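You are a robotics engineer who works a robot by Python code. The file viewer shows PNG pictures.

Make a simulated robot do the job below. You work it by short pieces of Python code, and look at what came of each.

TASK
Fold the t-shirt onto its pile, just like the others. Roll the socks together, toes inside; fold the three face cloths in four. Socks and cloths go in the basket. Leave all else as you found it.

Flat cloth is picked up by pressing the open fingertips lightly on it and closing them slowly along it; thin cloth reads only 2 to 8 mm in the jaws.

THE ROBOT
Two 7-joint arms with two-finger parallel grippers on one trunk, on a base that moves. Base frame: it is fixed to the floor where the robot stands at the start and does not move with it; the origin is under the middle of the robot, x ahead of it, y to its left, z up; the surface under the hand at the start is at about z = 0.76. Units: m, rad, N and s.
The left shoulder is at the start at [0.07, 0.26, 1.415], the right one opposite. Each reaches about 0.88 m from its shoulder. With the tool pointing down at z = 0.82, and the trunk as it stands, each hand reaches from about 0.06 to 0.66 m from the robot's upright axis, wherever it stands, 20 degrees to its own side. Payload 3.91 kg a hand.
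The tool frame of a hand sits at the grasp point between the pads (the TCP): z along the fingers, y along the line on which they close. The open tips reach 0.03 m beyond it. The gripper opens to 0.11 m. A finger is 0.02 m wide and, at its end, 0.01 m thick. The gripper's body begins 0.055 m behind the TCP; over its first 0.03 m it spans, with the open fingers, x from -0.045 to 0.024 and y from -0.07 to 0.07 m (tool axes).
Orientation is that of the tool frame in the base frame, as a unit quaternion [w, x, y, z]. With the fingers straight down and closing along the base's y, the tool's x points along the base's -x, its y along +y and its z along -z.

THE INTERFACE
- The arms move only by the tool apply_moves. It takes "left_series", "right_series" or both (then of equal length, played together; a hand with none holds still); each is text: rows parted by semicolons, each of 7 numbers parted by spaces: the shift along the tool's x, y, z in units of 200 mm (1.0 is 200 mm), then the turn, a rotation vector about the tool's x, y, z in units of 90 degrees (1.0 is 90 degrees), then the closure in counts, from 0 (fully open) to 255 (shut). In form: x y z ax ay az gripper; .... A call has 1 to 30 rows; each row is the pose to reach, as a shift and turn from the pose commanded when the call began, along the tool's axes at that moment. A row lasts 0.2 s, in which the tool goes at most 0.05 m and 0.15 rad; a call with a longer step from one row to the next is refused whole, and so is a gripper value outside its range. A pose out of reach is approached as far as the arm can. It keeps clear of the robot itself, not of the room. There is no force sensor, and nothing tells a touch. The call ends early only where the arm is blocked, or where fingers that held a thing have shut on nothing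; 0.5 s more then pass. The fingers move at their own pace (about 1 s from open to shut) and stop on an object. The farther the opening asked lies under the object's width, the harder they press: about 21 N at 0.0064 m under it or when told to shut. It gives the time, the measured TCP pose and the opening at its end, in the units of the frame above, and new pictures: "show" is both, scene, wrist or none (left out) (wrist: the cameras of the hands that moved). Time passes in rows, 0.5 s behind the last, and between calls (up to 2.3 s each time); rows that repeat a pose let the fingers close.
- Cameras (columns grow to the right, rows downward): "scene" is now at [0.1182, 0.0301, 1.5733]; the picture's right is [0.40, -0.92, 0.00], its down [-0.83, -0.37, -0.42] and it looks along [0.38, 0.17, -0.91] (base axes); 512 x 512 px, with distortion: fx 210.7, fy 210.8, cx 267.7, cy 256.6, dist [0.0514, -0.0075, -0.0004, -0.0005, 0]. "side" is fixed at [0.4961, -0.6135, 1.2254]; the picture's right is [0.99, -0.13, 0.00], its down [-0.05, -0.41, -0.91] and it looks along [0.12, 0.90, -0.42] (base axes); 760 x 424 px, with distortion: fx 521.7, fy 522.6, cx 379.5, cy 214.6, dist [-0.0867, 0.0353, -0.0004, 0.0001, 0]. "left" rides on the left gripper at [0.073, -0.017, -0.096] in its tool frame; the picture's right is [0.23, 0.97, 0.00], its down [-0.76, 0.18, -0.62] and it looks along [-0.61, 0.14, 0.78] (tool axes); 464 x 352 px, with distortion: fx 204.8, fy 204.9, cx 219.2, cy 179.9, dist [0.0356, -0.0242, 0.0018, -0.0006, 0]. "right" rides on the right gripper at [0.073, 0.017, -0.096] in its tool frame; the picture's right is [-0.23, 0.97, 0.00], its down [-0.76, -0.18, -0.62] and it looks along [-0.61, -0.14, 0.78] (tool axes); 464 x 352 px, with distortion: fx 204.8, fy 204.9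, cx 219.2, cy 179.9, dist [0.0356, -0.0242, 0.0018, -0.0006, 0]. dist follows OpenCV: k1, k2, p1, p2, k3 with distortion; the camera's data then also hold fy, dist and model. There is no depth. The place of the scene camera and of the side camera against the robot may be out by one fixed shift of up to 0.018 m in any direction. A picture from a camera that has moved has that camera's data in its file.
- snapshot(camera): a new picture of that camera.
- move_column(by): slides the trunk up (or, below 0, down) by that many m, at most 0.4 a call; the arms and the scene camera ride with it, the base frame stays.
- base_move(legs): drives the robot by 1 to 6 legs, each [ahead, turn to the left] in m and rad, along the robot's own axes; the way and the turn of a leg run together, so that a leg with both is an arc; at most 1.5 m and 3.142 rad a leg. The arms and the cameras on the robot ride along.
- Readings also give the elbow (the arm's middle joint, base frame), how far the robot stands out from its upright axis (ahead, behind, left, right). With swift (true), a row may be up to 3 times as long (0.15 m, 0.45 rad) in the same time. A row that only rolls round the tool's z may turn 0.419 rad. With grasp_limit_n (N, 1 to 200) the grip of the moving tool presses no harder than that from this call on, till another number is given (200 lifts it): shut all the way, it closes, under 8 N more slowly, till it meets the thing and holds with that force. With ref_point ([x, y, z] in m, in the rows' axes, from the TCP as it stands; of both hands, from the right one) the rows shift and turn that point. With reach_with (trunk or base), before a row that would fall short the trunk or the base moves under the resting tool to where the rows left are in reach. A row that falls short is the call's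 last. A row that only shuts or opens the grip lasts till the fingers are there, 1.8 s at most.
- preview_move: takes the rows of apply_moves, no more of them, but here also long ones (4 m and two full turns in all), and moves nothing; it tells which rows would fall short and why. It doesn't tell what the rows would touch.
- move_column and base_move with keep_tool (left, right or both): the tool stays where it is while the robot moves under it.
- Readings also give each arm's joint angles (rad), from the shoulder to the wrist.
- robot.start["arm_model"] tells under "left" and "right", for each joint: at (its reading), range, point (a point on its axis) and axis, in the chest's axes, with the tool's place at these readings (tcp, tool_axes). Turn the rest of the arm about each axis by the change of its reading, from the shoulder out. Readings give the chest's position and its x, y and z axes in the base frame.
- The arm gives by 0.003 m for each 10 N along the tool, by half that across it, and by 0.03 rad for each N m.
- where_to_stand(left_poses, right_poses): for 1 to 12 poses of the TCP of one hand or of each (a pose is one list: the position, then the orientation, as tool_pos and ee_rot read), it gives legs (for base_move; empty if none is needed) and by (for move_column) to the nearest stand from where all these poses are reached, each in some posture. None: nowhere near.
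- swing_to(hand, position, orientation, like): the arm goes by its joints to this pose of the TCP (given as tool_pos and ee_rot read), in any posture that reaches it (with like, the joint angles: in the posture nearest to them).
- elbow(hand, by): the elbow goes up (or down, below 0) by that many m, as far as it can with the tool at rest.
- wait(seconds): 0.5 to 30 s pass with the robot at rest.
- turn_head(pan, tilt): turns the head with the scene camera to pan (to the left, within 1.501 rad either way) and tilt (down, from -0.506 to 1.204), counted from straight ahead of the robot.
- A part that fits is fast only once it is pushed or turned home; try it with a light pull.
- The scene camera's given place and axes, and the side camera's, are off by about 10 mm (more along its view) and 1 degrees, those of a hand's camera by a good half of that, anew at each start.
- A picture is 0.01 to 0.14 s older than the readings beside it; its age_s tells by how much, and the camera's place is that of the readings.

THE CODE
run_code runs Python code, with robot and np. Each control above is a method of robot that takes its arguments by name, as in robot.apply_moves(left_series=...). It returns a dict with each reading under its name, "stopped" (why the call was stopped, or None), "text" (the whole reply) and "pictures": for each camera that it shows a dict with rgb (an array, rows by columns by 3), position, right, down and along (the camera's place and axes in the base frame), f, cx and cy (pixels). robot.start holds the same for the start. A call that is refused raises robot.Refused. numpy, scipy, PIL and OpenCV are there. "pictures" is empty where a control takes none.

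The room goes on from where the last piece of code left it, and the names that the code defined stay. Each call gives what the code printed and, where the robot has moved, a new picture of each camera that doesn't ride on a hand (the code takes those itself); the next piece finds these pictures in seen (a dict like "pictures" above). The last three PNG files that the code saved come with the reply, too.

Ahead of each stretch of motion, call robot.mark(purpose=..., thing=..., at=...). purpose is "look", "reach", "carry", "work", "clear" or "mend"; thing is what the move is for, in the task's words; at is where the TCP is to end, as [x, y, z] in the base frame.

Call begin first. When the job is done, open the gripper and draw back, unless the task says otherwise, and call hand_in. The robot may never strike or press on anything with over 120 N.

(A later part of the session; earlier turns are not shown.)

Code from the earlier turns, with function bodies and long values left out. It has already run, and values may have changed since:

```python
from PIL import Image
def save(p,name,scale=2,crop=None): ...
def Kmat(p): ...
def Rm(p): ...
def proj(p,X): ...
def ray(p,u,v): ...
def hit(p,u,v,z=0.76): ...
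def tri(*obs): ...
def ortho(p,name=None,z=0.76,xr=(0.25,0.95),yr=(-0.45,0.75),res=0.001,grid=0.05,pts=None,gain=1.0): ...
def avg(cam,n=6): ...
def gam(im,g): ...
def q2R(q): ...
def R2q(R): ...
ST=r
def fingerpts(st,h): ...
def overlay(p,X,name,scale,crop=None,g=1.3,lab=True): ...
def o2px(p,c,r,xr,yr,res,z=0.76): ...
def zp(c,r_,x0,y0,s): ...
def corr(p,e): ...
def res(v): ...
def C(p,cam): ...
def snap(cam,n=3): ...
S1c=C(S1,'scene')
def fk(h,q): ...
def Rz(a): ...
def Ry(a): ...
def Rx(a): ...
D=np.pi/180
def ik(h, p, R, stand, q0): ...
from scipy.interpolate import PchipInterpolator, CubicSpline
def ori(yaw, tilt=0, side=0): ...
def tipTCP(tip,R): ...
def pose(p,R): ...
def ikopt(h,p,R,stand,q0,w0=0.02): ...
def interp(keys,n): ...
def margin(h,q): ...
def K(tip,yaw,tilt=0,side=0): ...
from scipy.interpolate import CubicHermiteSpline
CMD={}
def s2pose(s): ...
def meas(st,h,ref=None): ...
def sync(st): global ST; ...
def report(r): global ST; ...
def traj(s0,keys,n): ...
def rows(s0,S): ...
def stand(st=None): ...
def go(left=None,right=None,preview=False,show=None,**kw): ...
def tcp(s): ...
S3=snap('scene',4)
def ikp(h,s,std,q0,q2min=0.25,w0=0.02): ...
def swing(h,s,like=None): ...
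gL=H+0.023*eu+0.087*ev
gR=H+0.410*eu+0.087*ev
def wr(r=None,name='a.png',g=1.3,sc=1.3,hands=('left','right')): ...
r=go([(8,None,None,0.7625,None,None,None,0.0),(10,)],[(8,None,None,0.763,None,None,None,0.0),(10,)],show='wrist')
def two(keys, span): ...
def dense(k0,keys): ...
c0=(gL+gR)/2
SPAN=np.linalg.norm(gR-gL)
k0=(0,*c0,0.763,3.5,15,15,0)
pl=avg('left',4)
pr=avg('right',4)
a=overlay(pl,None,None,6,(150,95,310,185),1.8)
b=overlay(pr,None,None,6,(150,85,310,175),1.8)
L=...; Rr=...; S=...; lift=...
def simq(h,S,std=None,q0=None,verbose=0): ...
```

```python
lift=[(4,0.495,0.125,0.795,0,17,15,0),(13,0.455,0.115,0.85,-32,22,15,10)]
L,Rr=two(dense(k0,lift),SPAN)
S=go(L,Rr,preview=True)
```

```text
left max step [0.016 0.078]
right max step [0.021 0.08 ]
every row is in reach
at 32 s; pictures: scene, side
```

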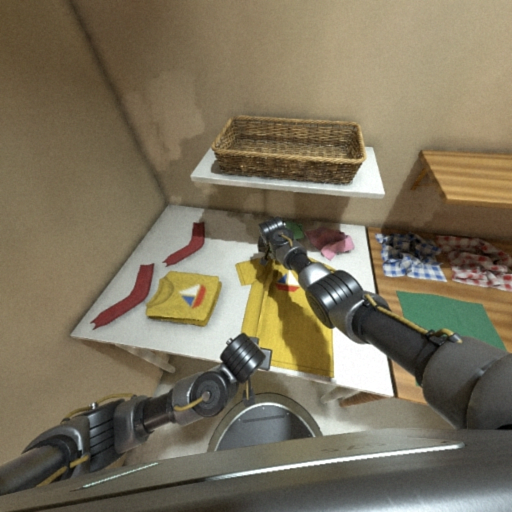

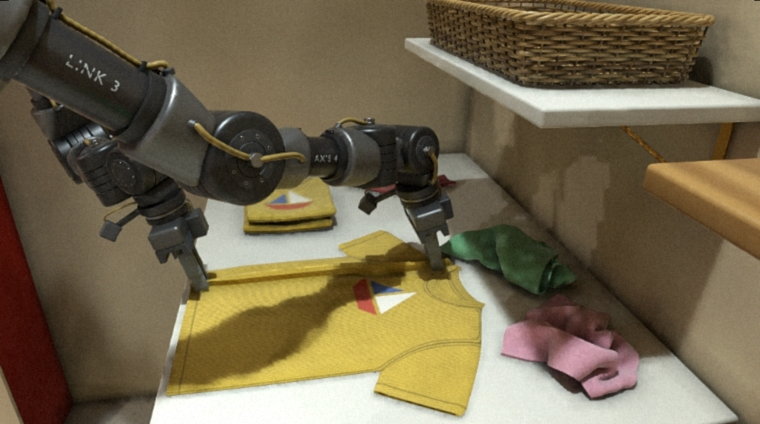

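```python
def pv(left=None,right=None):
    ks={h:k for h,k in(('left',left),('right',right)) if k}
    n=int(np.ceil(max(k[-1][0] for k in ks.values())));a={}
    for h,k in ks.items():
        a[h+'_series'],mx=rows(CMD[h],traj(CMD[h],k,n))
        if mx[0]>0.05 or mx[1]>0.15: return 'step too long %s %s'%(h,np.round(mx,3))
    import re
    return re.sub(r'row (\d+)(, \d+)+',r'row \1..',robot.preview_move(**a)['text']).replace('; with reach_with the robot looks for a place from which the rows are in reach','')
class Stop(Exception): pass
def gop(left=None,right=None,**kw):
    t=pv(left,right)
    if t!='every row is in reach': raise Stop(t)
    r=go(left,right,**kw)
    if r['stopped']: raise Stop(r['stopped'])
    return r
robot.mark(purpose="work",thing="the t-shirt",at=[0.62,-0.14,1.12])
r=go(L,Rr)
r=robot.move_column(by=0.13);sync(r);report(r)
wr()
```

```text
t 34.5 stopped: None base [0.0131, 0.0023, 0.338] chest z 1.2848
  left tip [  0.2914   0.2178   0.8501 -31.8287  21.667   10.2463   0.0044] err mm [0.5 0.2 0.1] q [ 0.27  0.53 -1.28  2.4   0.57 -1.71 -0.06] elb [0.034, 0.459, 0.957]
  right tip [  0.6179   0.0128   0.8496 -31.8295  15.354    9.6891   0.0039] err mm [-1.2  0.3 -0.4] q [ 0.43  0.13 -0.53  1.7   0.41 -1.8   0.96] elb [0.348, -0.193, 0.953]
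t 37.0 stopped: None base [0.0131, 0.0023, 0.338] chest z 1.4156
  left tip [  0.2917   0.2178   0.979  -31.6616  21.5573  10.1755   0.0044] err mm [0. 0. 0.] q [ 0.27  0.53 -1.28  2.39  0.57 -1.71 -0.05] elb [0.034, 0.459, 1.088]
  right tip [  0.6189   0.0132   0.9786 -31.8157  15.2455   9.6557   0.0039] err mm [0. 0. 0.] q [ 0.42  0.13 -0.52  1.69  0.4  -1.8   0.96] elb [0.347, -0.192, 1.083]
at 38 s; pictures: scene, side, a.png
```

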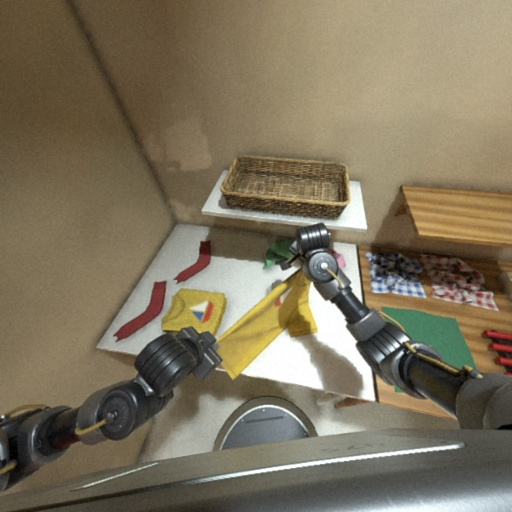

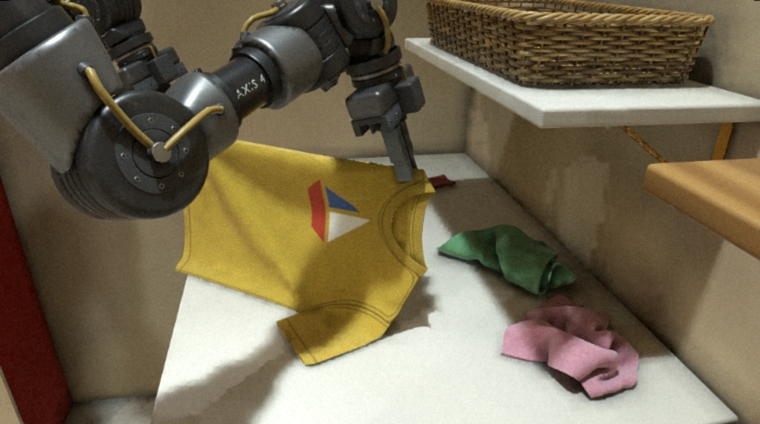

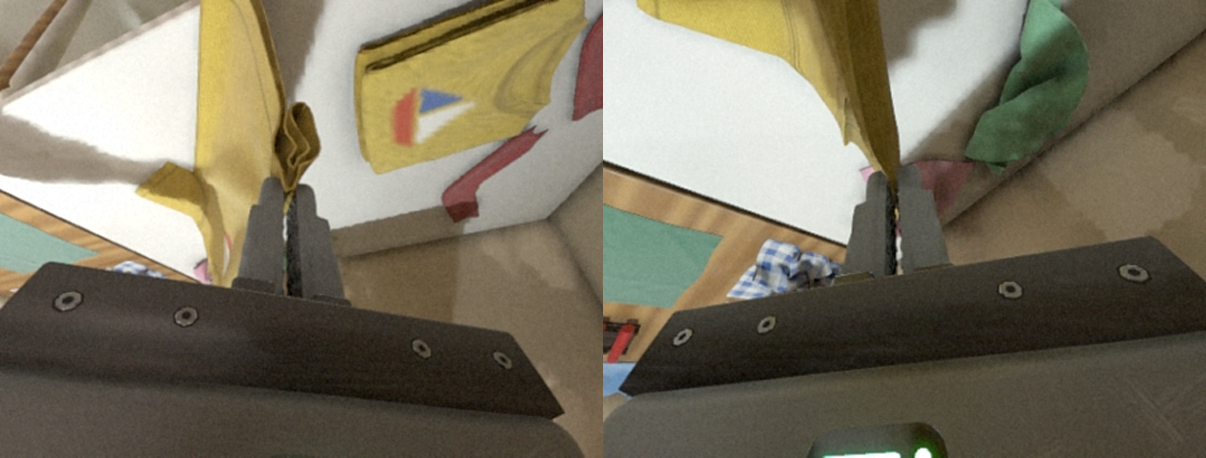

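```python
pl=avg('left',4)
a=overlay(pl,None,'a.png',5,(130,0,310,175),1.6)
cL,cR=CMD['left'],CMD['right'];c=(cL[:2]+cR[:2])/2;print(c,np.linalg.norm(cL[:2]-cR[:2]))
k1=(0,*c,0.979,-31.7,21.6,15.3,10)
for lift in ([(8,0.51,0.09,1.04,-56,18,12,28),(18,0.60,0.06,1.11,-86,5,0,50)],[(8,0.51,0.09,1.04,-50,18,12,28),(18,0.58,0.06,1.11,-66,5,0,45)]):
    L,Rr=two(dense(k1,lift),SPAN);print(pv(L,Rr))
```

```text
[0.4553 0.1155] 0.3858771014247774
every row is in reach
left hand would fall short: row 10.. (row 10: the arm would meet the robot's body; short by 0.015 m and 0.052 rad; the last pose is in reach with the trunk moved by -0.1 m)
at 39 s; pictures: scene, side, a.png
```

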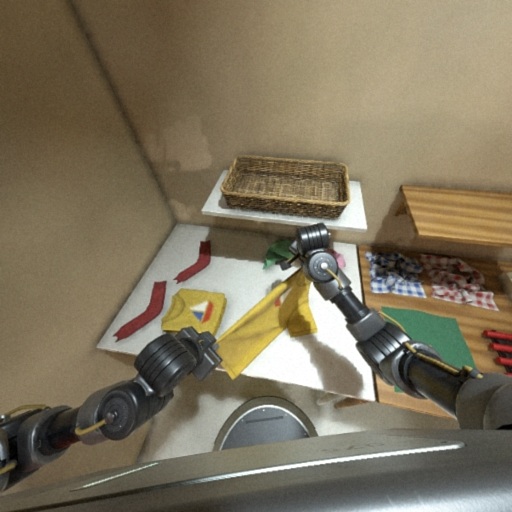

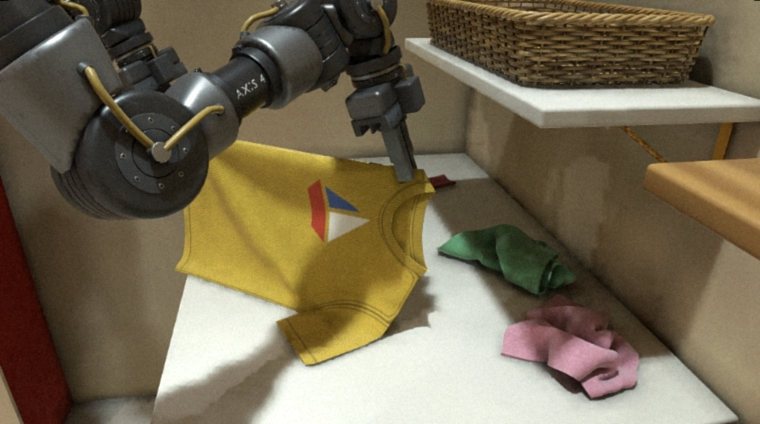

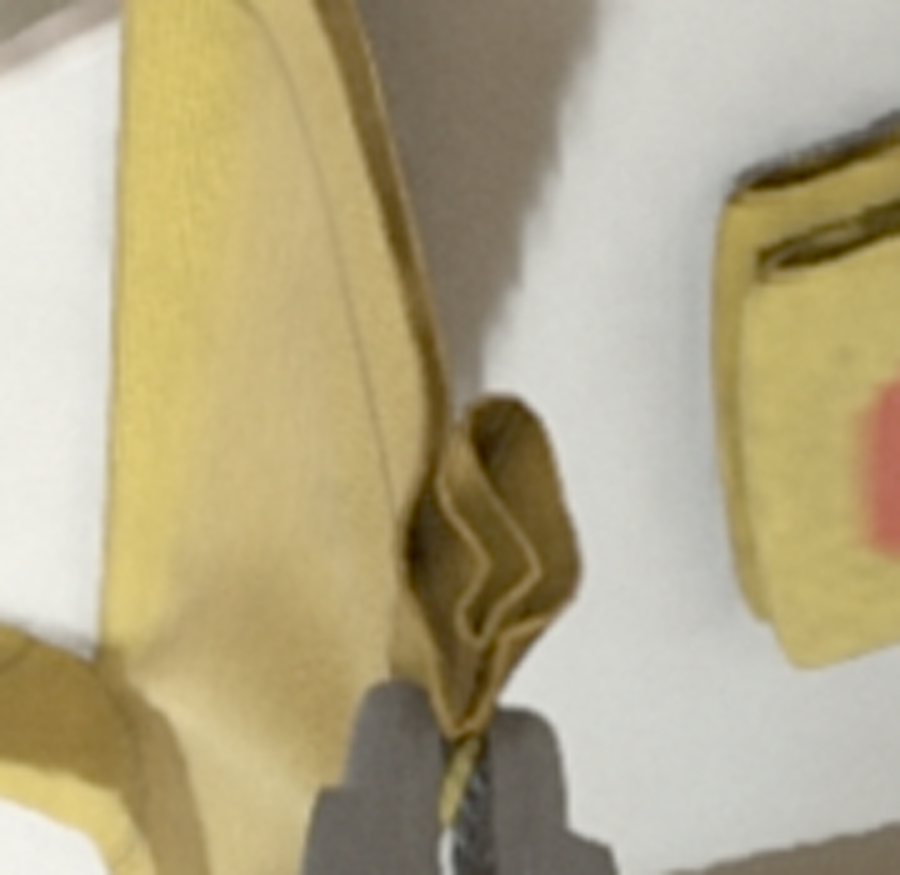

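```python
def pvl(left=None,right=None,sub=2):
    ks={h:k for h,k in(('left',left),('right',right)) if k}
    n=int(np.ceil(max(k[-1][0] for k in ks.values())));a={}
    for h,k in ks.items():
        S=traj(CMD[h],k,n);S=S[::-1][::sub][::-1];a[h+'_series'],mx=rows(CMD[h],S)
    import re
    return re.sub(r'row (\d+)(, \d+)+',r'row \1..',robot.preview_move(**a)['text']).replace('; with reach_with the robot looks for a place from which the rows are in reach','')
lift=[(8,0.51,0.09,1.04,-56,18,12,28),(16,0.605,0.055,1.105,-84,5,0,48),(22,0.655,0.045,1.11,-86,3,0,52)]
for send,tr in ((25,0),(15,0),(25,-10),(10,-10)):
    lay=[(26,0.63,0.043,1.075,-86,3,0,50),(38,0.47,0.033,0.93,-86,0,tr/2,35),(47,0.355,0.026,0.80,-86,0,tr,send),(51,0.33,0.024,0.772,-86,0,tr,send)]
    L,Rr=two(dense(k1,lift+lay),SPAN);print(send,tr,pvl(L,Rr))
```

```text
25 0 every row is in reach
15 0 every row is in reach
25 -10 every row is in reach
10 -10 every row is in reach
at 39 s; pictures: scene, side
```

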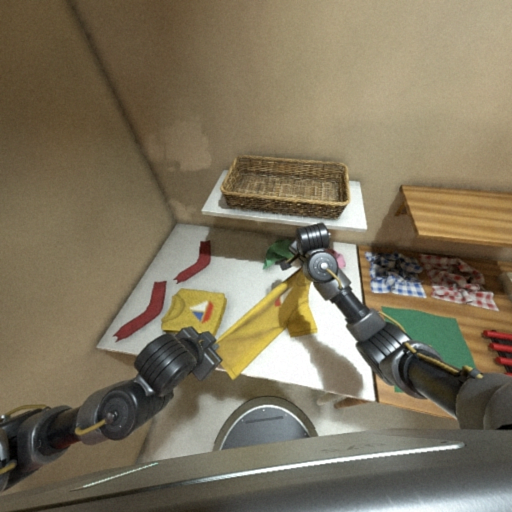

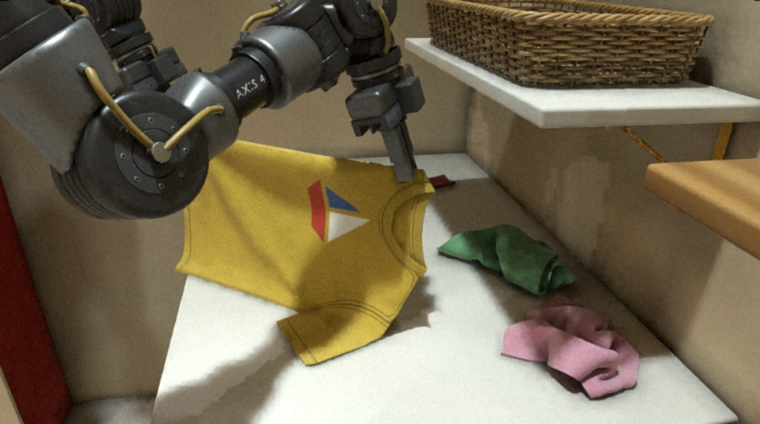

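```python
L,Rr=two(dense(k1,lift),SPAN)
r=gop(L,Rr,show='wrist');wr(r)
```

```text
t 44.4 stopped: None base [0.0131, 0.0023, 0.338] chest z 1.4147
  left tip [  0.6411   0.236    1.1118 -86.167    3.2336  52.2238   0.0043] err mm [-0.4 -2.1  1.8] q [ 0.5  -0.07 -0.53  1.7   0.11 -1.28 -1.34] elb [0.202, 0.298, 1.098]
  right tip [  0.6682  -0.149    1.111  -86.1226  -0.0042  51.934    0.0039] err mm [-0.3 -1.   1. ] q [ 0.21  0.51 -0.36  2.19  0.52 -1.48  1.82] elb [0.317, -0.352, 1.092]
at 45 s; pictures: scene, side, a.png
```

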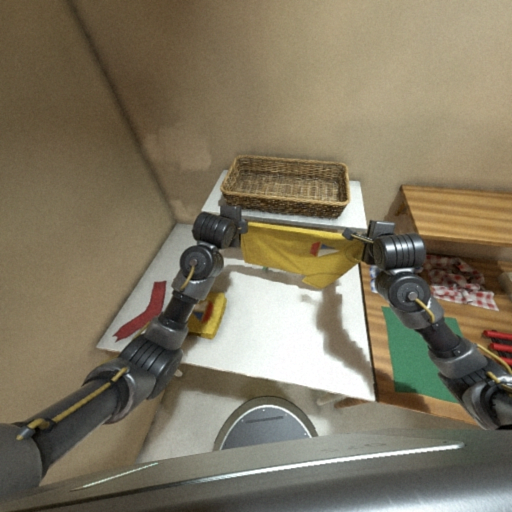

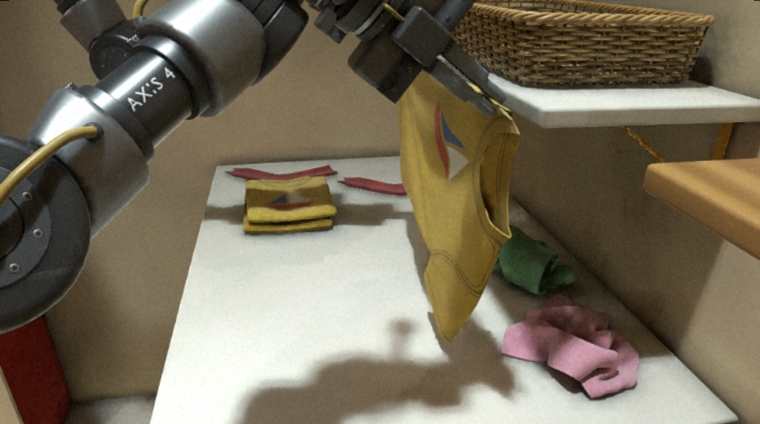

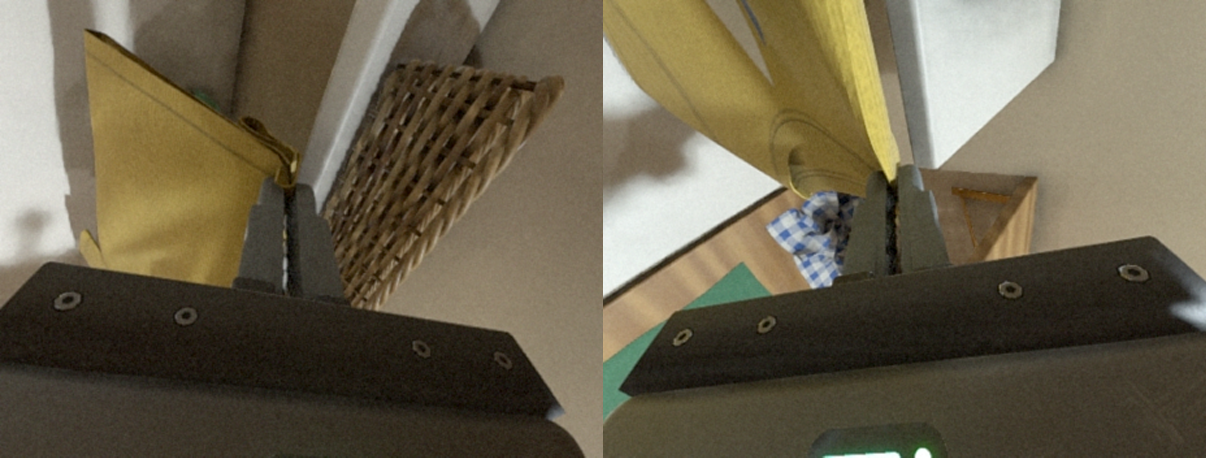

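```python
sc=snap('scene');sdp=snap('side')
print(tri((sc,319,289),(sdp,447,342)),tri((sc,303,282),(sdp,428,312)))
a=overlay(sc,None,None,4,(230,205,380,305));b=overlay(sdp,None,None,400/280,(380,70,560,350))
Image.fromarray(np.hstack([a,b[:400]])).save('a.png')
```

```text
(array([ 0.6607, -0.075 ,  0.7712]), [array([ 0. , -0.6]), array([-1.5,  1.1])]) (array([ 0.6603, -0.0038,  0.7787]), [array([0. , 2.5]), array([ 6. , -4.4])])
at 45 s; pictures: a.png
```

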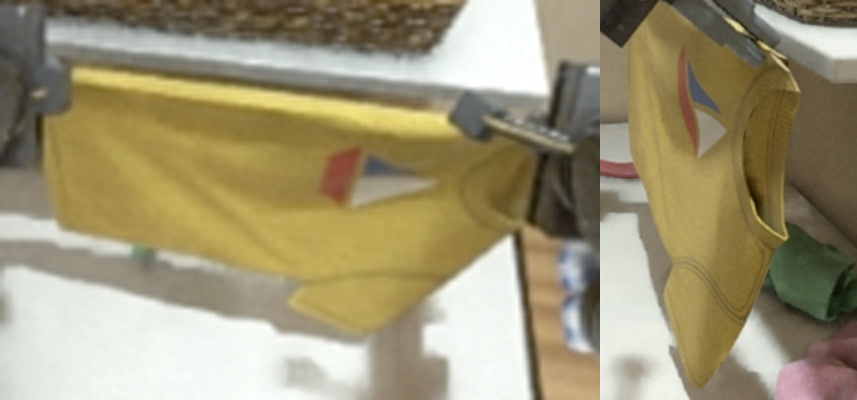

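```python
k2=(0,0.655,0.045,1.11,-86,3,0,52)
lay=[(3,0.645,0.044,1.092,-86,3,0,52),(6,0.605,0.042,1.055,-86,2,0,50),(15,0.475,0.034,0.935,-86,0,0,42),(24,0.355,0.027,0.81,-86,0,0,32),(29,0.325,0.025,0.775,-86,0,0,30)]
L,Rr=two(dense(k2,lay),SPAN)
r=gop(L,Rr,show='wrist');wr(r)
sc=snap('scene');ortho(sc,'b.png',xr=(0.22,0.8),yr=(-0.3,0.58))
```

```text
Traceback (most recent call last):
  File "code29", line 5, in <module>
    r=gop(L,Rr,show='wrist');wr(r)
  File "code24", line 13, in gop
    if t!='every row is in reach': raise Stop(t)
                                   ^^^^^^^^^^^^^
Stop: right hand would fall short: row 10.. (row 10: joint 3, 7 at its end (1 is at the shoulder); short by 0.021 m and 0.0 rad; another posture of the arm reaches the last pose)
at 45 s; pictures: scene, side
```

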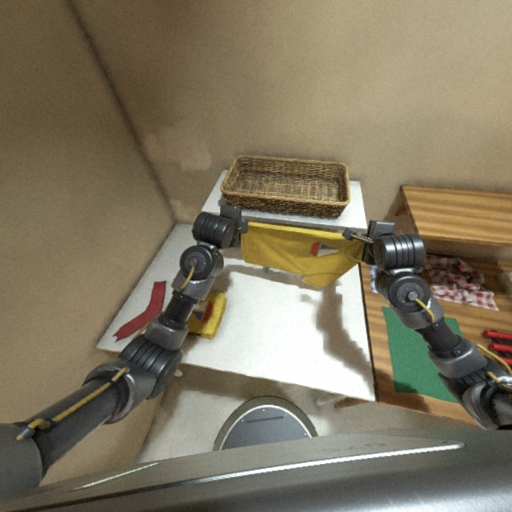

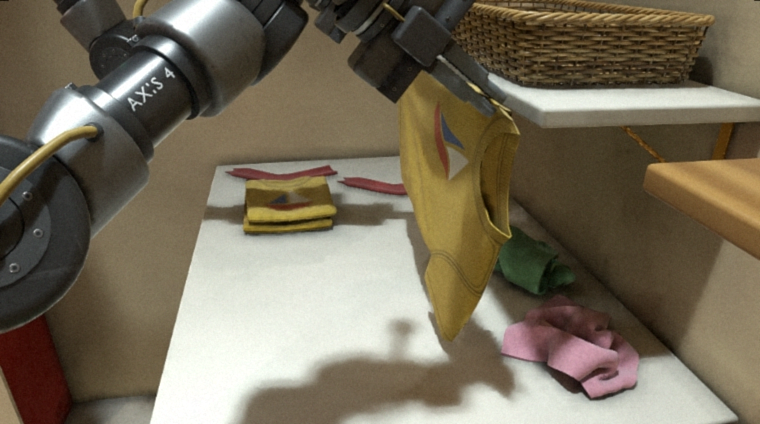

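```python
for s1,s2,s3,s4,tr in ((45,33,25,25,0),(45,33,25,25,-10),(50,42,32,30,-15),(42,25,20,20,0),(45,33,25,25,10)):
    lay=[(3,0.645,0.044,1.092,-86,3,0,51),(6,0.605,0.042,1.055,-86,2,tr*0.3,s1),(15,0.475,0.034,0.935,-86,0,tr,s2),(24,0.355,0.027,0.81,-86,0,tr,s3),(29,0.325,0.025,0.775,-86,0,tr,s4)]
    L,Rr=two(dense(k2,lay),SPAN);print(s1,s2,s3,s4,tr,pv(L,Rr))
```

```text
45 33 25 25 0 every row is in reach
45 33 25 25 -10 right hand would fall short: row 13.. (row 13: the arm would meet the robot's body; short by 0.01 m and 0.017 rad; another posture of the arm reaches the last pose)
50 42 32 30 -15 every row is in reach
42 25 20 20 0 every row is in reach
45 33 25 25 10 every row is in reach
at 45 s; pictures: scene, side
```

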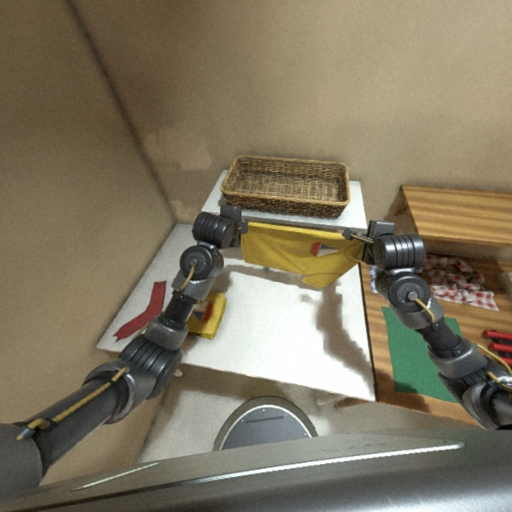

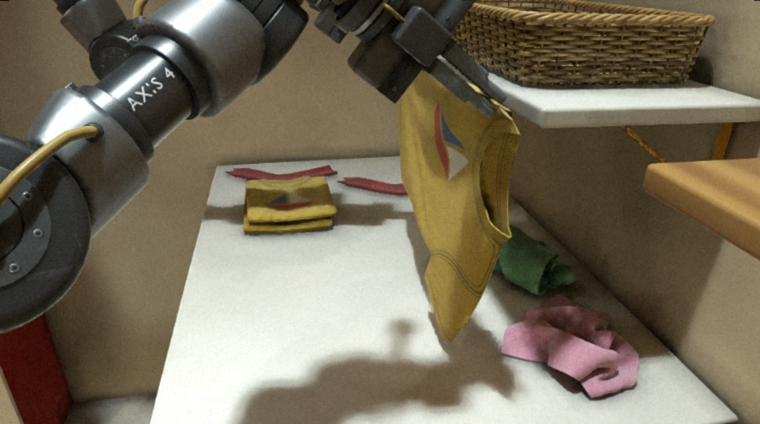

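```python
s1,s2,s3,s4,tr=43,28,24,25,5
lay=[(3,0.645,0.044,1.092,-86,3,0,50),(6,0.605,0.042,1.055,-86,2,tr*0.3,s1),(15,0.475,0.034,0.935,-86,0,tr,s2),(24,0.355,0.027,0.81,-86,0,tr,s3),(29,0.325,0.025,0.775,-86,0,tr*0.5,s4)]
L,Rr=two(dense(k2,lay),SPAN)
Q=simq('right',traj(CMD['right'],Rr,29),verbose=6)
r=gop(L,Rr,show='wrist');wr(r)
sc=snap('scene');ortho(sc,'b.png',xr=(0.22,0.8),yr=(-0.3,0.58))
```

```text
r 6 [ 0.13  0.56 -0.44  2.22  0.51 -1.56  1.92] 0.0 elb [ 0.3  -0.37  1.09] wr [ 0.47 -0.16  1.22]
r 12 [ 0.02  0.64 -0.62  2.24  0.42 -1.61  2.18] 0.0 elb [ 0.27 -0.41  1.1 ] wr [ 0.42 -0.15  1.16]
r 18 [ 0.05  0.81 -1.01  2.17  0.22 -1.48  2.75] 0.0 elb [ 0.28 -0.45  1.14] wr [ 0.35 -0.15  1.09]
r 24 [ 0.51  0.75 -2.02  1.99  0.74 -1.39  2.98] 0.0 elb [ 0.37 -0.4   1.15] wr [ 0.28 -0.15  1.01]
r 29 [ 0.49  0.66 -2.19  1.87  0.94 -1.29  2.98] 0.0 elb [ 0.36 -0.38  1.13] wr [ 0.25 -0.17  0.97]
t 51.4 stopped: None base [0.0131, 0.0023, 0.338] chest z 1.4158
  left tip [  0.3114   0.2161   0.7761 -86.335    0.3252  25.3286   0.0043] err mm [-0.1 -2.   1.1] q [-0.09  0.3  -0.9   1.72  0.31 -1.05 -1.19] elb [-0.048, 0.351, 1.047]
  right tip [  0.3378  -0.1678   0.7757 -86.143    2.4399  25.1777   0.0039] err mm [-0.7  0.2  0.7] q [ 0.4   0.68 -2.06  1.86  1.   -1.26  2.83] elb [0.338, -0.388, 1.122]
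at 52 s; pictures: scene, side, a.png, b.png
```

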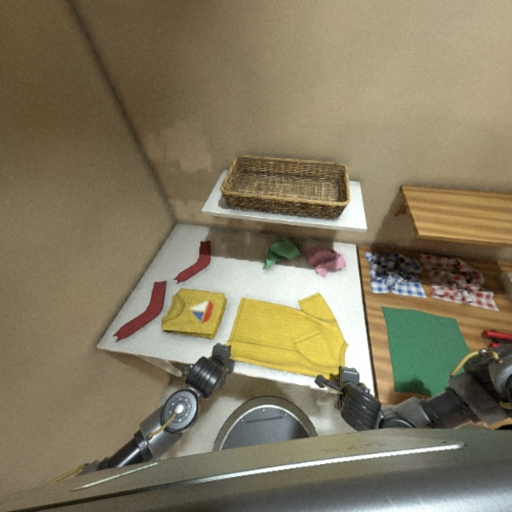

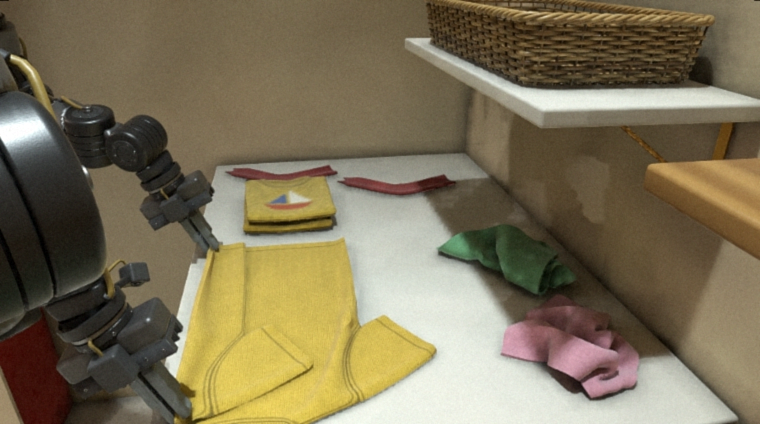

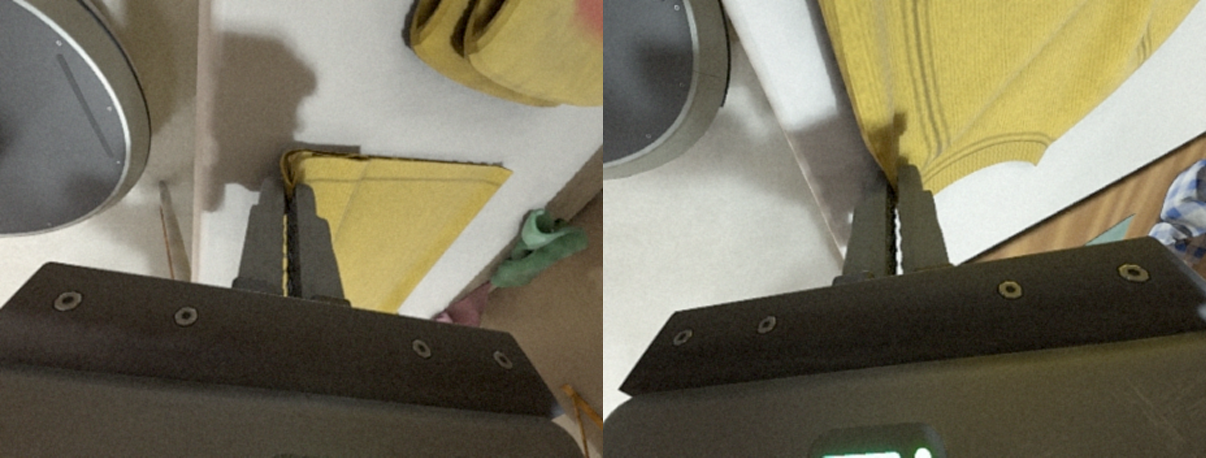

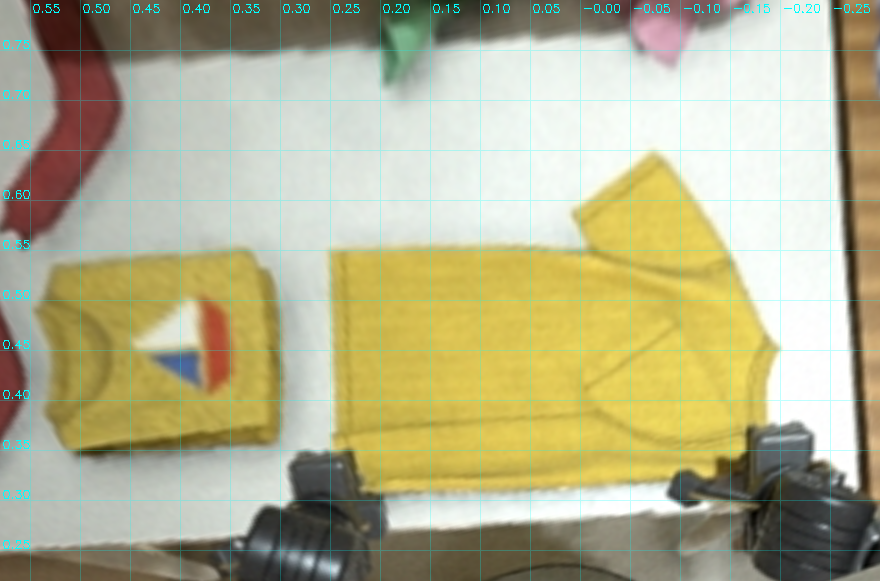

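```python
robot.mark(purpose="clear",thing="the t-shirt",at=tcp([0.33,-0.17,0.86,-86,0,20]))
def rel(h,n,dx=0,dy=0,dz=0,yaw=None,tilt=None,side=None,op=None):
    s=CMD[h];return (n,s[0]+dx,s[1]+dy,s[2]+dz,yaw,tilt,side,op)
L=[rel('left',1,0,0,0.001,op=0.025),rel('left',3,-0.002,0,0.005,op=0.025),rel('left',6,-0.016,0,0.035),rel('left',10,0.0,0.0,0.085,side=15)]
Rr=[rel('right',1,0,0,0.001,op=0.025),rel('right',3,-0.002,0,0.005,op=0.025),rel('right',6,-0.016,0,0.035),rel('right',10,0.0,0.0,0.085,side=15)]
r=gop(L,Rr,show='wrist');wr(r)
sc=snap('scene');ortho(sc,'b.png',xr=(0.25,0.7),yr=(-0.28,0.32),res=0.0006)
```

```text
Traceback (most recent call last):
  File "code32", line 7, in <module>
    r=gop(L,Rr,show='wrist');wr(r)
  File "code24", line 13, in gop
    if t!='every row is in reach': raise Stop(t)
                                   ^^^^^^^^^^^^^
Stop: right hand would fall short: row 10 (row 10: the arm would meet the robot's body; short by 0.006 m and 0.017 rad; another posture of the arm reaches the last pose)
at 52 s; pictures: scene, side
```

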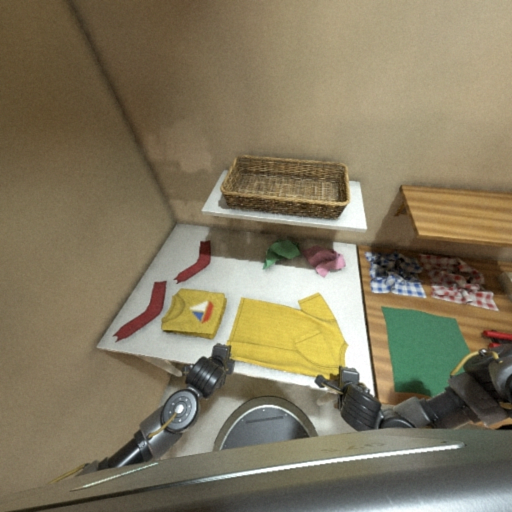

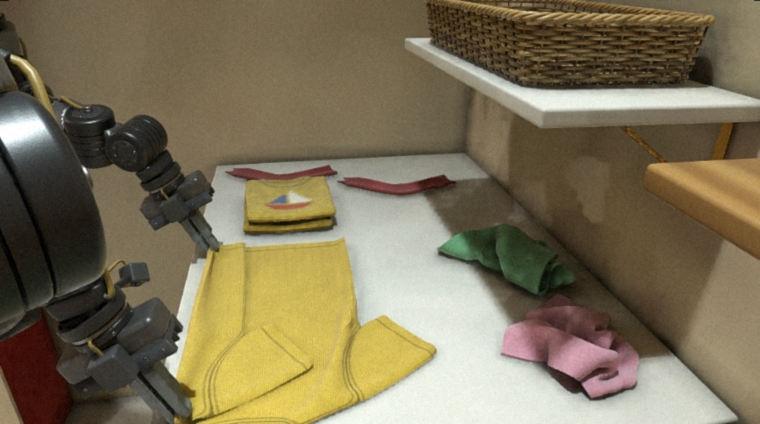

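```python
L=[rel('left',1,0,0,0.001,op=0.025),rel('left',3,-0.002,0,0.005,op=0.025),rel('left',6,-0.016,0,0.035),rel('left',9,-0.016,0.0,0.07)]
Rr=[rel('right',1,0,0,0.001,op=0.025),rel('right',3,-0.002,0,0.005,op=0.025),rel('right',6,-0.016,0,0.035),rel('right',9,-0.016,0.0,0.07)]
r=gop(L,Rr,show='wrist');wr(r)
sc=snap('scene');ortho(sc,'b.png',xr=(0.25,0.7),yr=(-0.28,0.32),res=0.0006)
```

```text
t 54.4 stopped: None base [0.0131, 0.0023, 0.338] chest z 1.4149
  left tip [  0.295    0.2174   0.8453 -86.398    0.2253  25.2351   0.0253] err mm [-0.5 -0.6  0.3] q [-0.04  0.4  -1.07  1.99  0.61 -1.26 -1.32] elb [-0.044, 0.387, 1.055]
  right tip [  0.3227  -0.1676   0.8458 -85.8711   1.9908  24.8714   0.0248] err mm [0.2 0.4 0.8] q [-0.34  0.48 -1.02  2.14  1.44 -1.07  1.47] elb [0.12, -0.395, 1.081]
at 54 s; pictures: scene, side, a.png, b.png
```

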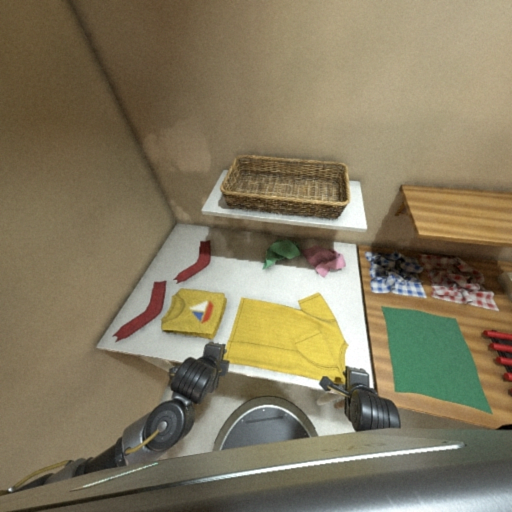

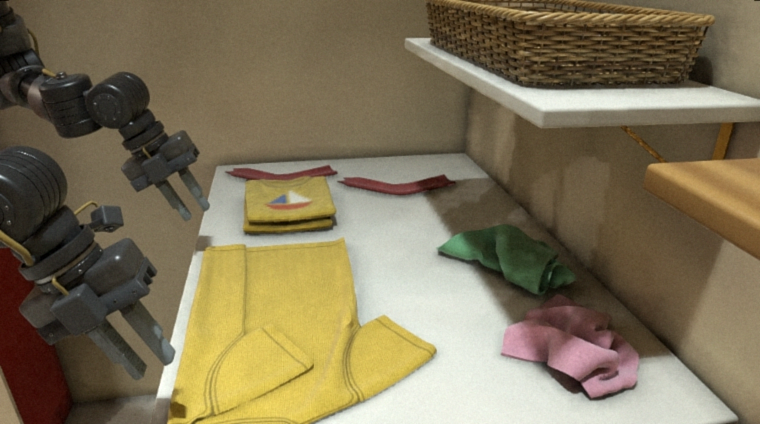

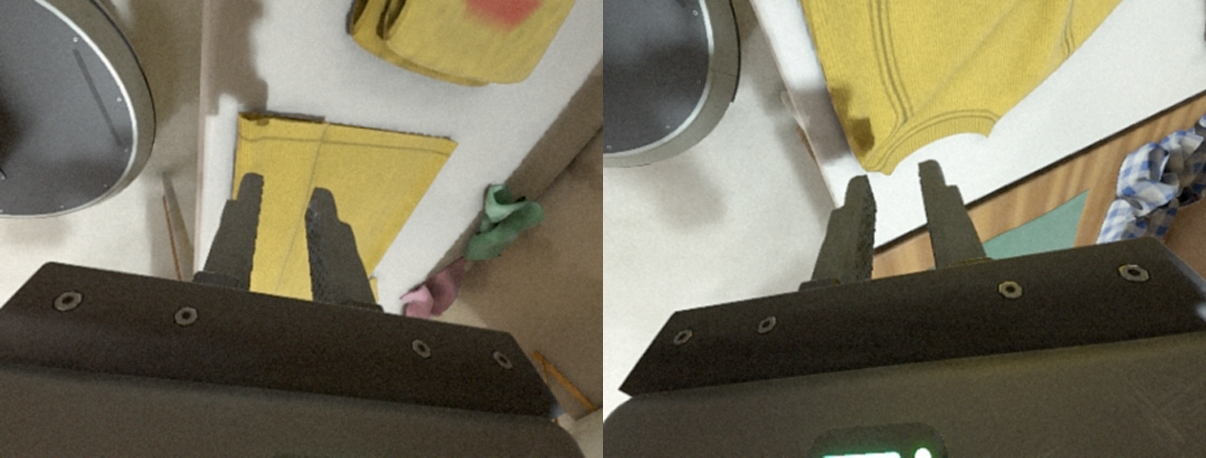

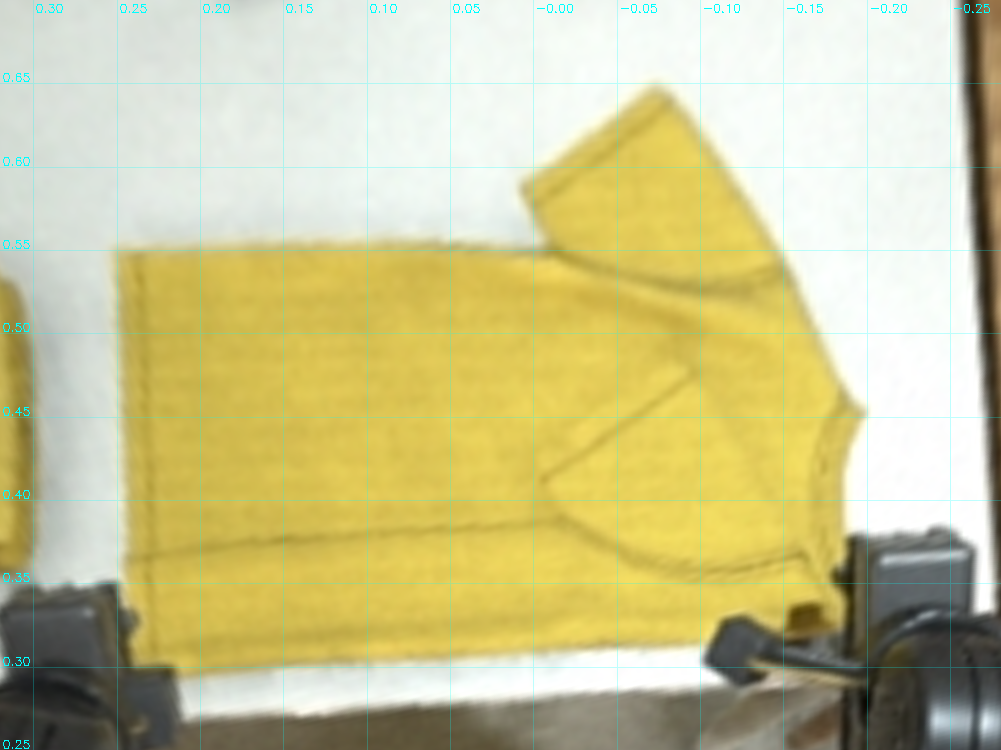

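```python
print(hit(S1c,272,390,0.0),hit(S1c,285,375,0.0),hit(S3,183,376,0.0),hit(S3,321,403,0.0))
robot.mark(purpose="reach",thing="the t-shirt",at=[0.622,-0.076,0.79])
L=[(10,0.526,0.232,0.885,-86,0,0,0.04)];Rr=[(10,0.620,-0.076,0.885,-86,0,0,0.036)]
r=gop(L,Rr)
r=robot.move_column(by=-0.09);sync(r);report(r)
pl=snap('left');pr=snap('right')
a=ortho(pl,z=0.763,xr=(0.44,0.62),yr=(0.14,0.32),res=0.0003,grid=0.02,gain=1.3);b=ortho(pr,z=0.763,xr=(0.51,0.69),yr=(-0.16,0.02),res=0.0003,grid=0.02,gain=1.3)
Image.fromarray(np.hstack([a[:600,:600],b[:600,:600]])).save('a.png')
```

```text
[ 0.3288 -0.2234  0.    ] [ 0.3469 -0.3433  0.    ] [0.2793 0.6428 0.    ] [ 0.3359 -0.2492  0.    ]
Traceback (most recent call last):
  File "code34", line 5, in <module>
    r=gop(L,Rr)
  File "code24", line 13, in gop
    if t!='every row is in reach': raise Stop(t)
                                   ^^^^^^^^^^^^^
Stop: left hand would fall short: row 8.. (row 8: the arm would meet the robot's body; short by 0.007 m and 0.017 rad; another posture of the arm reaches the last pose)
right hand would fall short: row 4.. (row 4: the arm would meet the robot's body; short by 0.044 m and 0.052 rad; another posture of the arm reaches the last pose)
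at 54 s; pictures: scene, side
```

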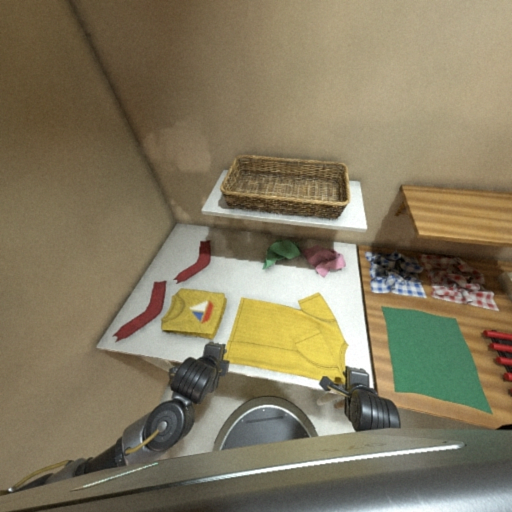

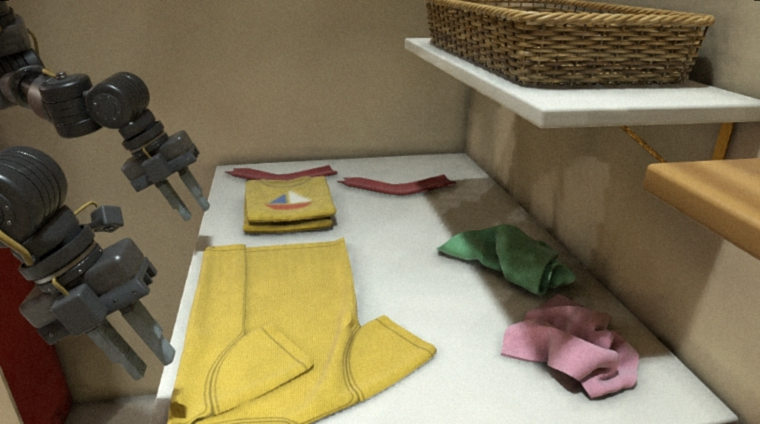

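```python
for n in (8,16,24):
    print(n,pv([(n,0.526,0.232,0.885,-86,0,0,0.04)],[(n,0.620,-0.076,0.885,-86,0,0,0.036)]))
print(pv([(10,0.526,0.232,0.885,-86,10,0,0.04)],[(10,0.620,-0.076,0.885,-86,-10,0,0.036)]))
print(pv([(10,0.526,0.232,0.83,-86,0,0,0.04)],[(10,0.620,-0.076,0.83,-86,0,0,0.036)]))
Q=simq('left',traj(CMD['left'],L,10),verbose=2);Q=simq('right',traj(CMD['right'],Rr,10),verbose=2)
for h,s in(('left',L[0][1:7]),('right',Rr[0][1:7])):
    q,e,pts=ikp(h,s,stand(),ST[h+'_joint angles'],0.3);print(h,np.round(q,2),round(e,4),pts[3])
```

```text
8 step too long right [0.055 0.073]
16 left hand would fall short: row 13.. (row 13: the arm would meet the robot's body; short by 0.01 m and 0.017 rad; another posture of the arm reaches the last pose)
right hand would fall short: row 5.. (row 5: the arm would meet the robot's body; short by 0.006 m and 0.0 rad; another posture of the arm reaches the last pose)
24 left hand would fall short: row 19.. (row 19: the arm would meet the robot's body; short by 0.006 m and 0.017 rad; another posture of the arm reaches the last pose)
right hand would fall short: row 8.. (row 8: the arm would meet the robot's body; short by 0.015 m and 0.017 rad; another posture of the arm reaches the last pose)
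left hand would fall short: row 6.. (row 6: the arm would meet the robot's body; short by 0.008 m and 0.017 rad; another posture of the arm reaches the last pose)
every row is in reach
l 2 [-0.04  0.27 -0.85  1.93  0.39 -1.38 -1.34] 0.0 elb [-0.03  0.35  1.04] wr [0.25 0.21 1.06]
l 4 [ 0.04  0.08 -0.64  1.79  0.26 -1.53 -1.45] 0.0 elb [0.03 0.29 1.04] wr [0.33 0.22 1.07]
l 6 [ 0.22 -0.07 -0.53  1.56  0.22 -1.64 -1.53] 0.0 elb [0.11 0.27 1.05] wr [0.41 0.22 1.09]
l 8 [ 0.4  -0.16 -0.45  1.3   0.2  -1.67 -1.56] 0.0 elb [0.18 0.26 1.08] wr [0.49 0.23 1.1 ]
l 10 [ 0.51 -0.21 -0.4   1.12  0.19 -1.66 -1.58] 0.0 elb [0.22 0.25 1.11] wr [0.53 0.23 1.11]
r 2 [-0.31  0.3  -0.74  2.12  1.45 -1.23  1.15] 0.0 elb [ 0.11 -0.34  1.06] wr [ 0.29 -0.15  1.06]
r 4 [-0.08 -0.38  0.13  1.97  1.45 -1.17  0.11] 0.011 elb [ 0.12 -0.09  1.06] wr [ 0.38 -0.13  1.06]
r 6 [ 0.24 -0.38  0.3   1.63  1.45 -1.13  0.07] 0.036 elb [ 0.23 -0.06  1.08] wr [ 0.48 -0.11  1.06]
r 8 [ 0.66 -0.38  0.69  1.2   1.45 -0.91 -0.06] 0.033 elb [ 0.35 -0.03  1.15] wr [ 0.59 -0.09  1.07]
r 10 [ 0.91 -0.38  1.04  1.04  1.45 -0.64 -0.19] 0.01 elb [ 0.41 -0.01  1.21] wr [ 0.63 -0.08  1.1 ]
left [ 0.75 -0.13 -0.38  0.77 -1.27 -1.4  -0.21] 0.0001 [0.2749 0.305  1.161 ]
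right [ 0.47  0.08 -0.33  1.26  1.09 -1.81  1.02] 0.0 [ 0.3597 -0.1732  1.0911]
at 54 s; pictures: scene, side
```

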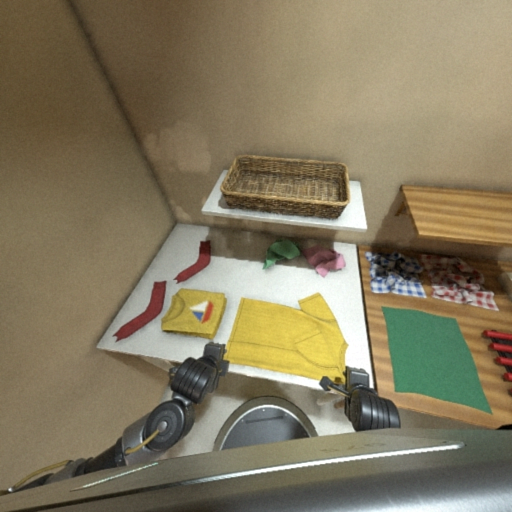

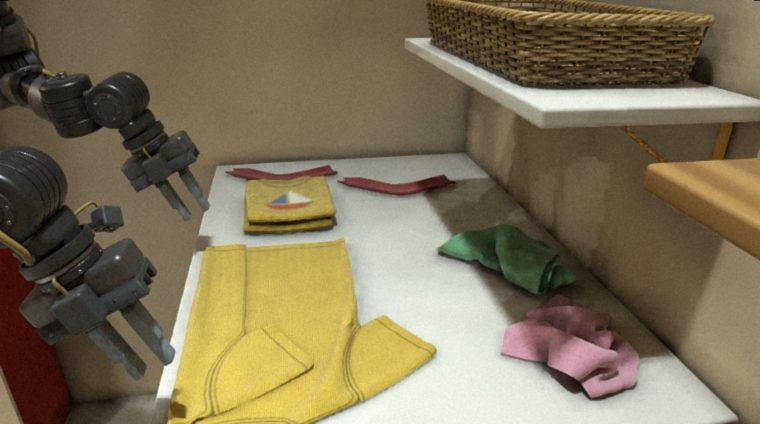

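```python
L=[(11,0.526,0.232,0.835,-86,0,0,0.04)];Rr=[(11,0.620,-0.076,0.835,-86,0,0,0.036)]
r=gop(L,Rr)
r=robot.move_column(by=-0.045);sync(r);report(r)
def duo(z=0.763,w=0.09,name='a.png',hands=('left','right'),g=1.3,res=0.0003):
    ims=[]
    for h in hands:
        p=snap(h);c=np.round(CMD[h][:2],2);n=int(round(2*w/res))
        ims.append(ortho(p,z=z,xr=(c[0]-w,c[0]+w),yr=(c[1]-w,c[1]+w),res=res,grid=0.02,gain=g)[:n,:n])
    Image.fromarray(np.hstack(ims)).save(name)
duo()
```

```text
t 58.0 stopped: None base [0.0131, 0.0023, 0.338] chest z 1.4148
  left tip [  0.5264   0.2298   0.8359 -86.4355   0.2454   0.0734   0.0403] err mm [ 0.4 -2.2  0.9] q [ 0.52 -0.21 -0.35  0.94 -0.05 -1.5  -1.39] elb [0.22, 0.256, 1.11]
  right tip [  0.6205  -0.0762   0.8361 -86.0276  -0.1564   0.1676   0.0357] err mm [ 0.5 -0.2  1.1] q [ 0.43 -0.03 -0.09  1.16  0.8  -1.58  1.13] elb [0.336, -0.145, 1.084]
t 59.2 stopped: None base [0.0131, 0.0023, 0.338] chest z 1.3703
  left tip [  0.526    0.2299   0.7911 -86.4355   0.2454   0.0734   0.0403] err mm [0. 0. 0.] q [ 0.52 -0.21 -0.35  0.94 -0.06 -1.49 -1.38] elb [0.221, 0.256, 1.065]
  right tip [  0.6197  -0.0765   0.7913 -86.0276  -0.1564   0.1676   0.0357] err mm [0. 0. 0.] q [ 0.43 -0.03 -0.09  1.16  0.8  -1.58  1.13] elb [0.335, -0.145, 1.039]
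at 59 s; pictures: scene, side, a.png
```

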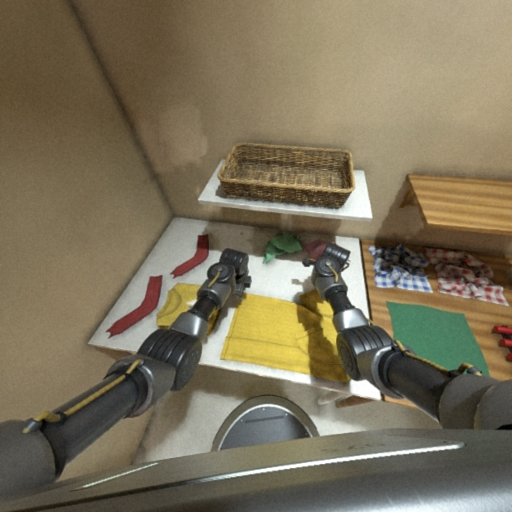

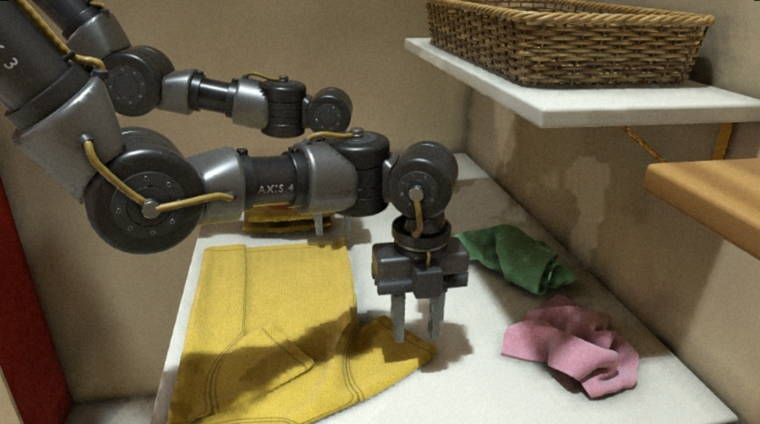

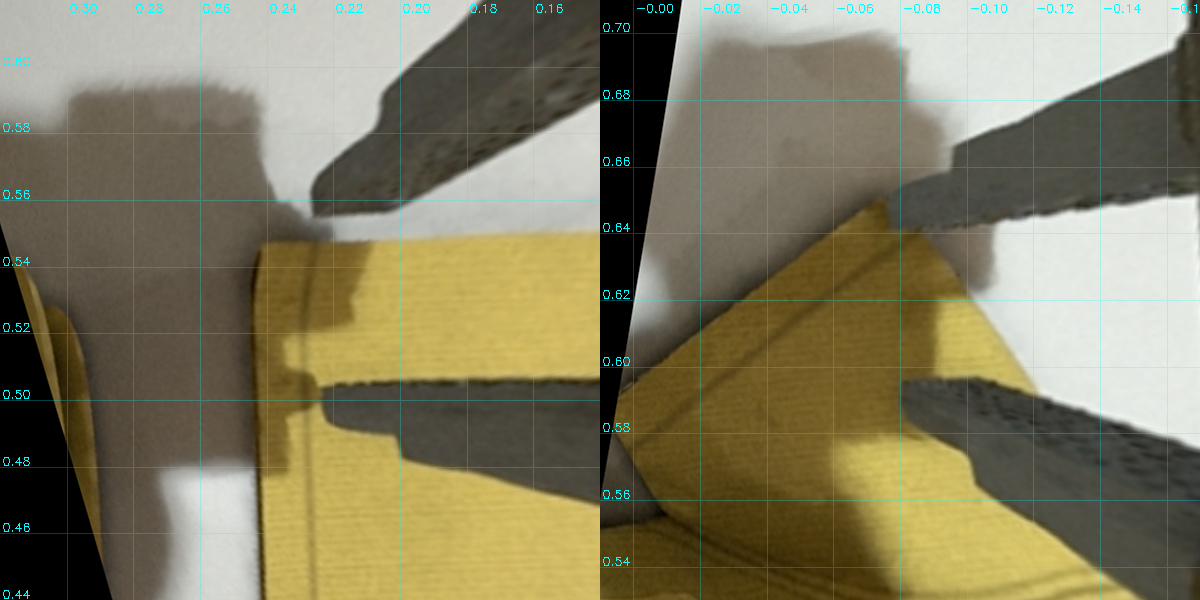

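```python
L=[(4,0.520,0.228,0.768,-86,0,0,0.04),(6,0.520,0.228,0.7595)];Rr=[(4,0.618,-0.076,0.768,-86,0,0,0.036),(6,0.618,-0.076,0.7595)]
r=gop(L,Rr)
robot.mark(purpose="work",thing="the t-shirt",at=[0.361,-0.089,0.806])
L=[(6,0.506,0.227,0.7605,-86,0,0,0.0),(7,0.506,0.227,0.761)];Rr=[(6,0.616,-0.076,0.7605,-86,0,0,0.0),(7,0.616,-0.076,0.761)]
r=gop(L,Rr,show='wrist');wr(r,g=1.6)
```

```text
t 61.1 stopped: None base [0.0131, 0.0023, 0.338] chest z 1.3705
  left tip [  0.5197   0.2281   0.7622 -85.866    0.1678   0.1561   0.0401] err mm [-0.3  0.1  2.7] q [ 0.52 -0.21 -0.36  0.83 -0.06 -1.39 -1.36] elb [0.222, 0.256, 1.067]
  right tip [  0.6184  -0.0754   0.7629 -86.1115  -0.1619   0.0055   0.0357] err mm [0.4 0.6 3.4] q [ 0.44 -0.08  0.02  1.04  0.73 -1.45  1.12] elb [0.335, -0.13, 1.043]
t 68.1 stopped: None base [0.0131, 0.0023, 0.338] chest z 1.3703
  left tip [  0.506    0.2268   0.7625 -86.1124   0.2566   0.3965   0.0043] err mm [ 0.  -0.2  1.5] q [ 0.47 -0.19 -0.37  0.94 -0.06 -1.43 -1.36] elb [0.2031, 0.256, 1.053]
  right tip [  0.6168  -0.0751   0.7632 -86.1117   0.0892   0.2401   0.0025] err mm [0.8 0.9 2.2] q [ 0.43 -0.08  0.    1.06  0.74 -1.46  1.12] elb [0.332, -0.131, 1.04]
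at 68 s; pictures: scene, side, a.png
```

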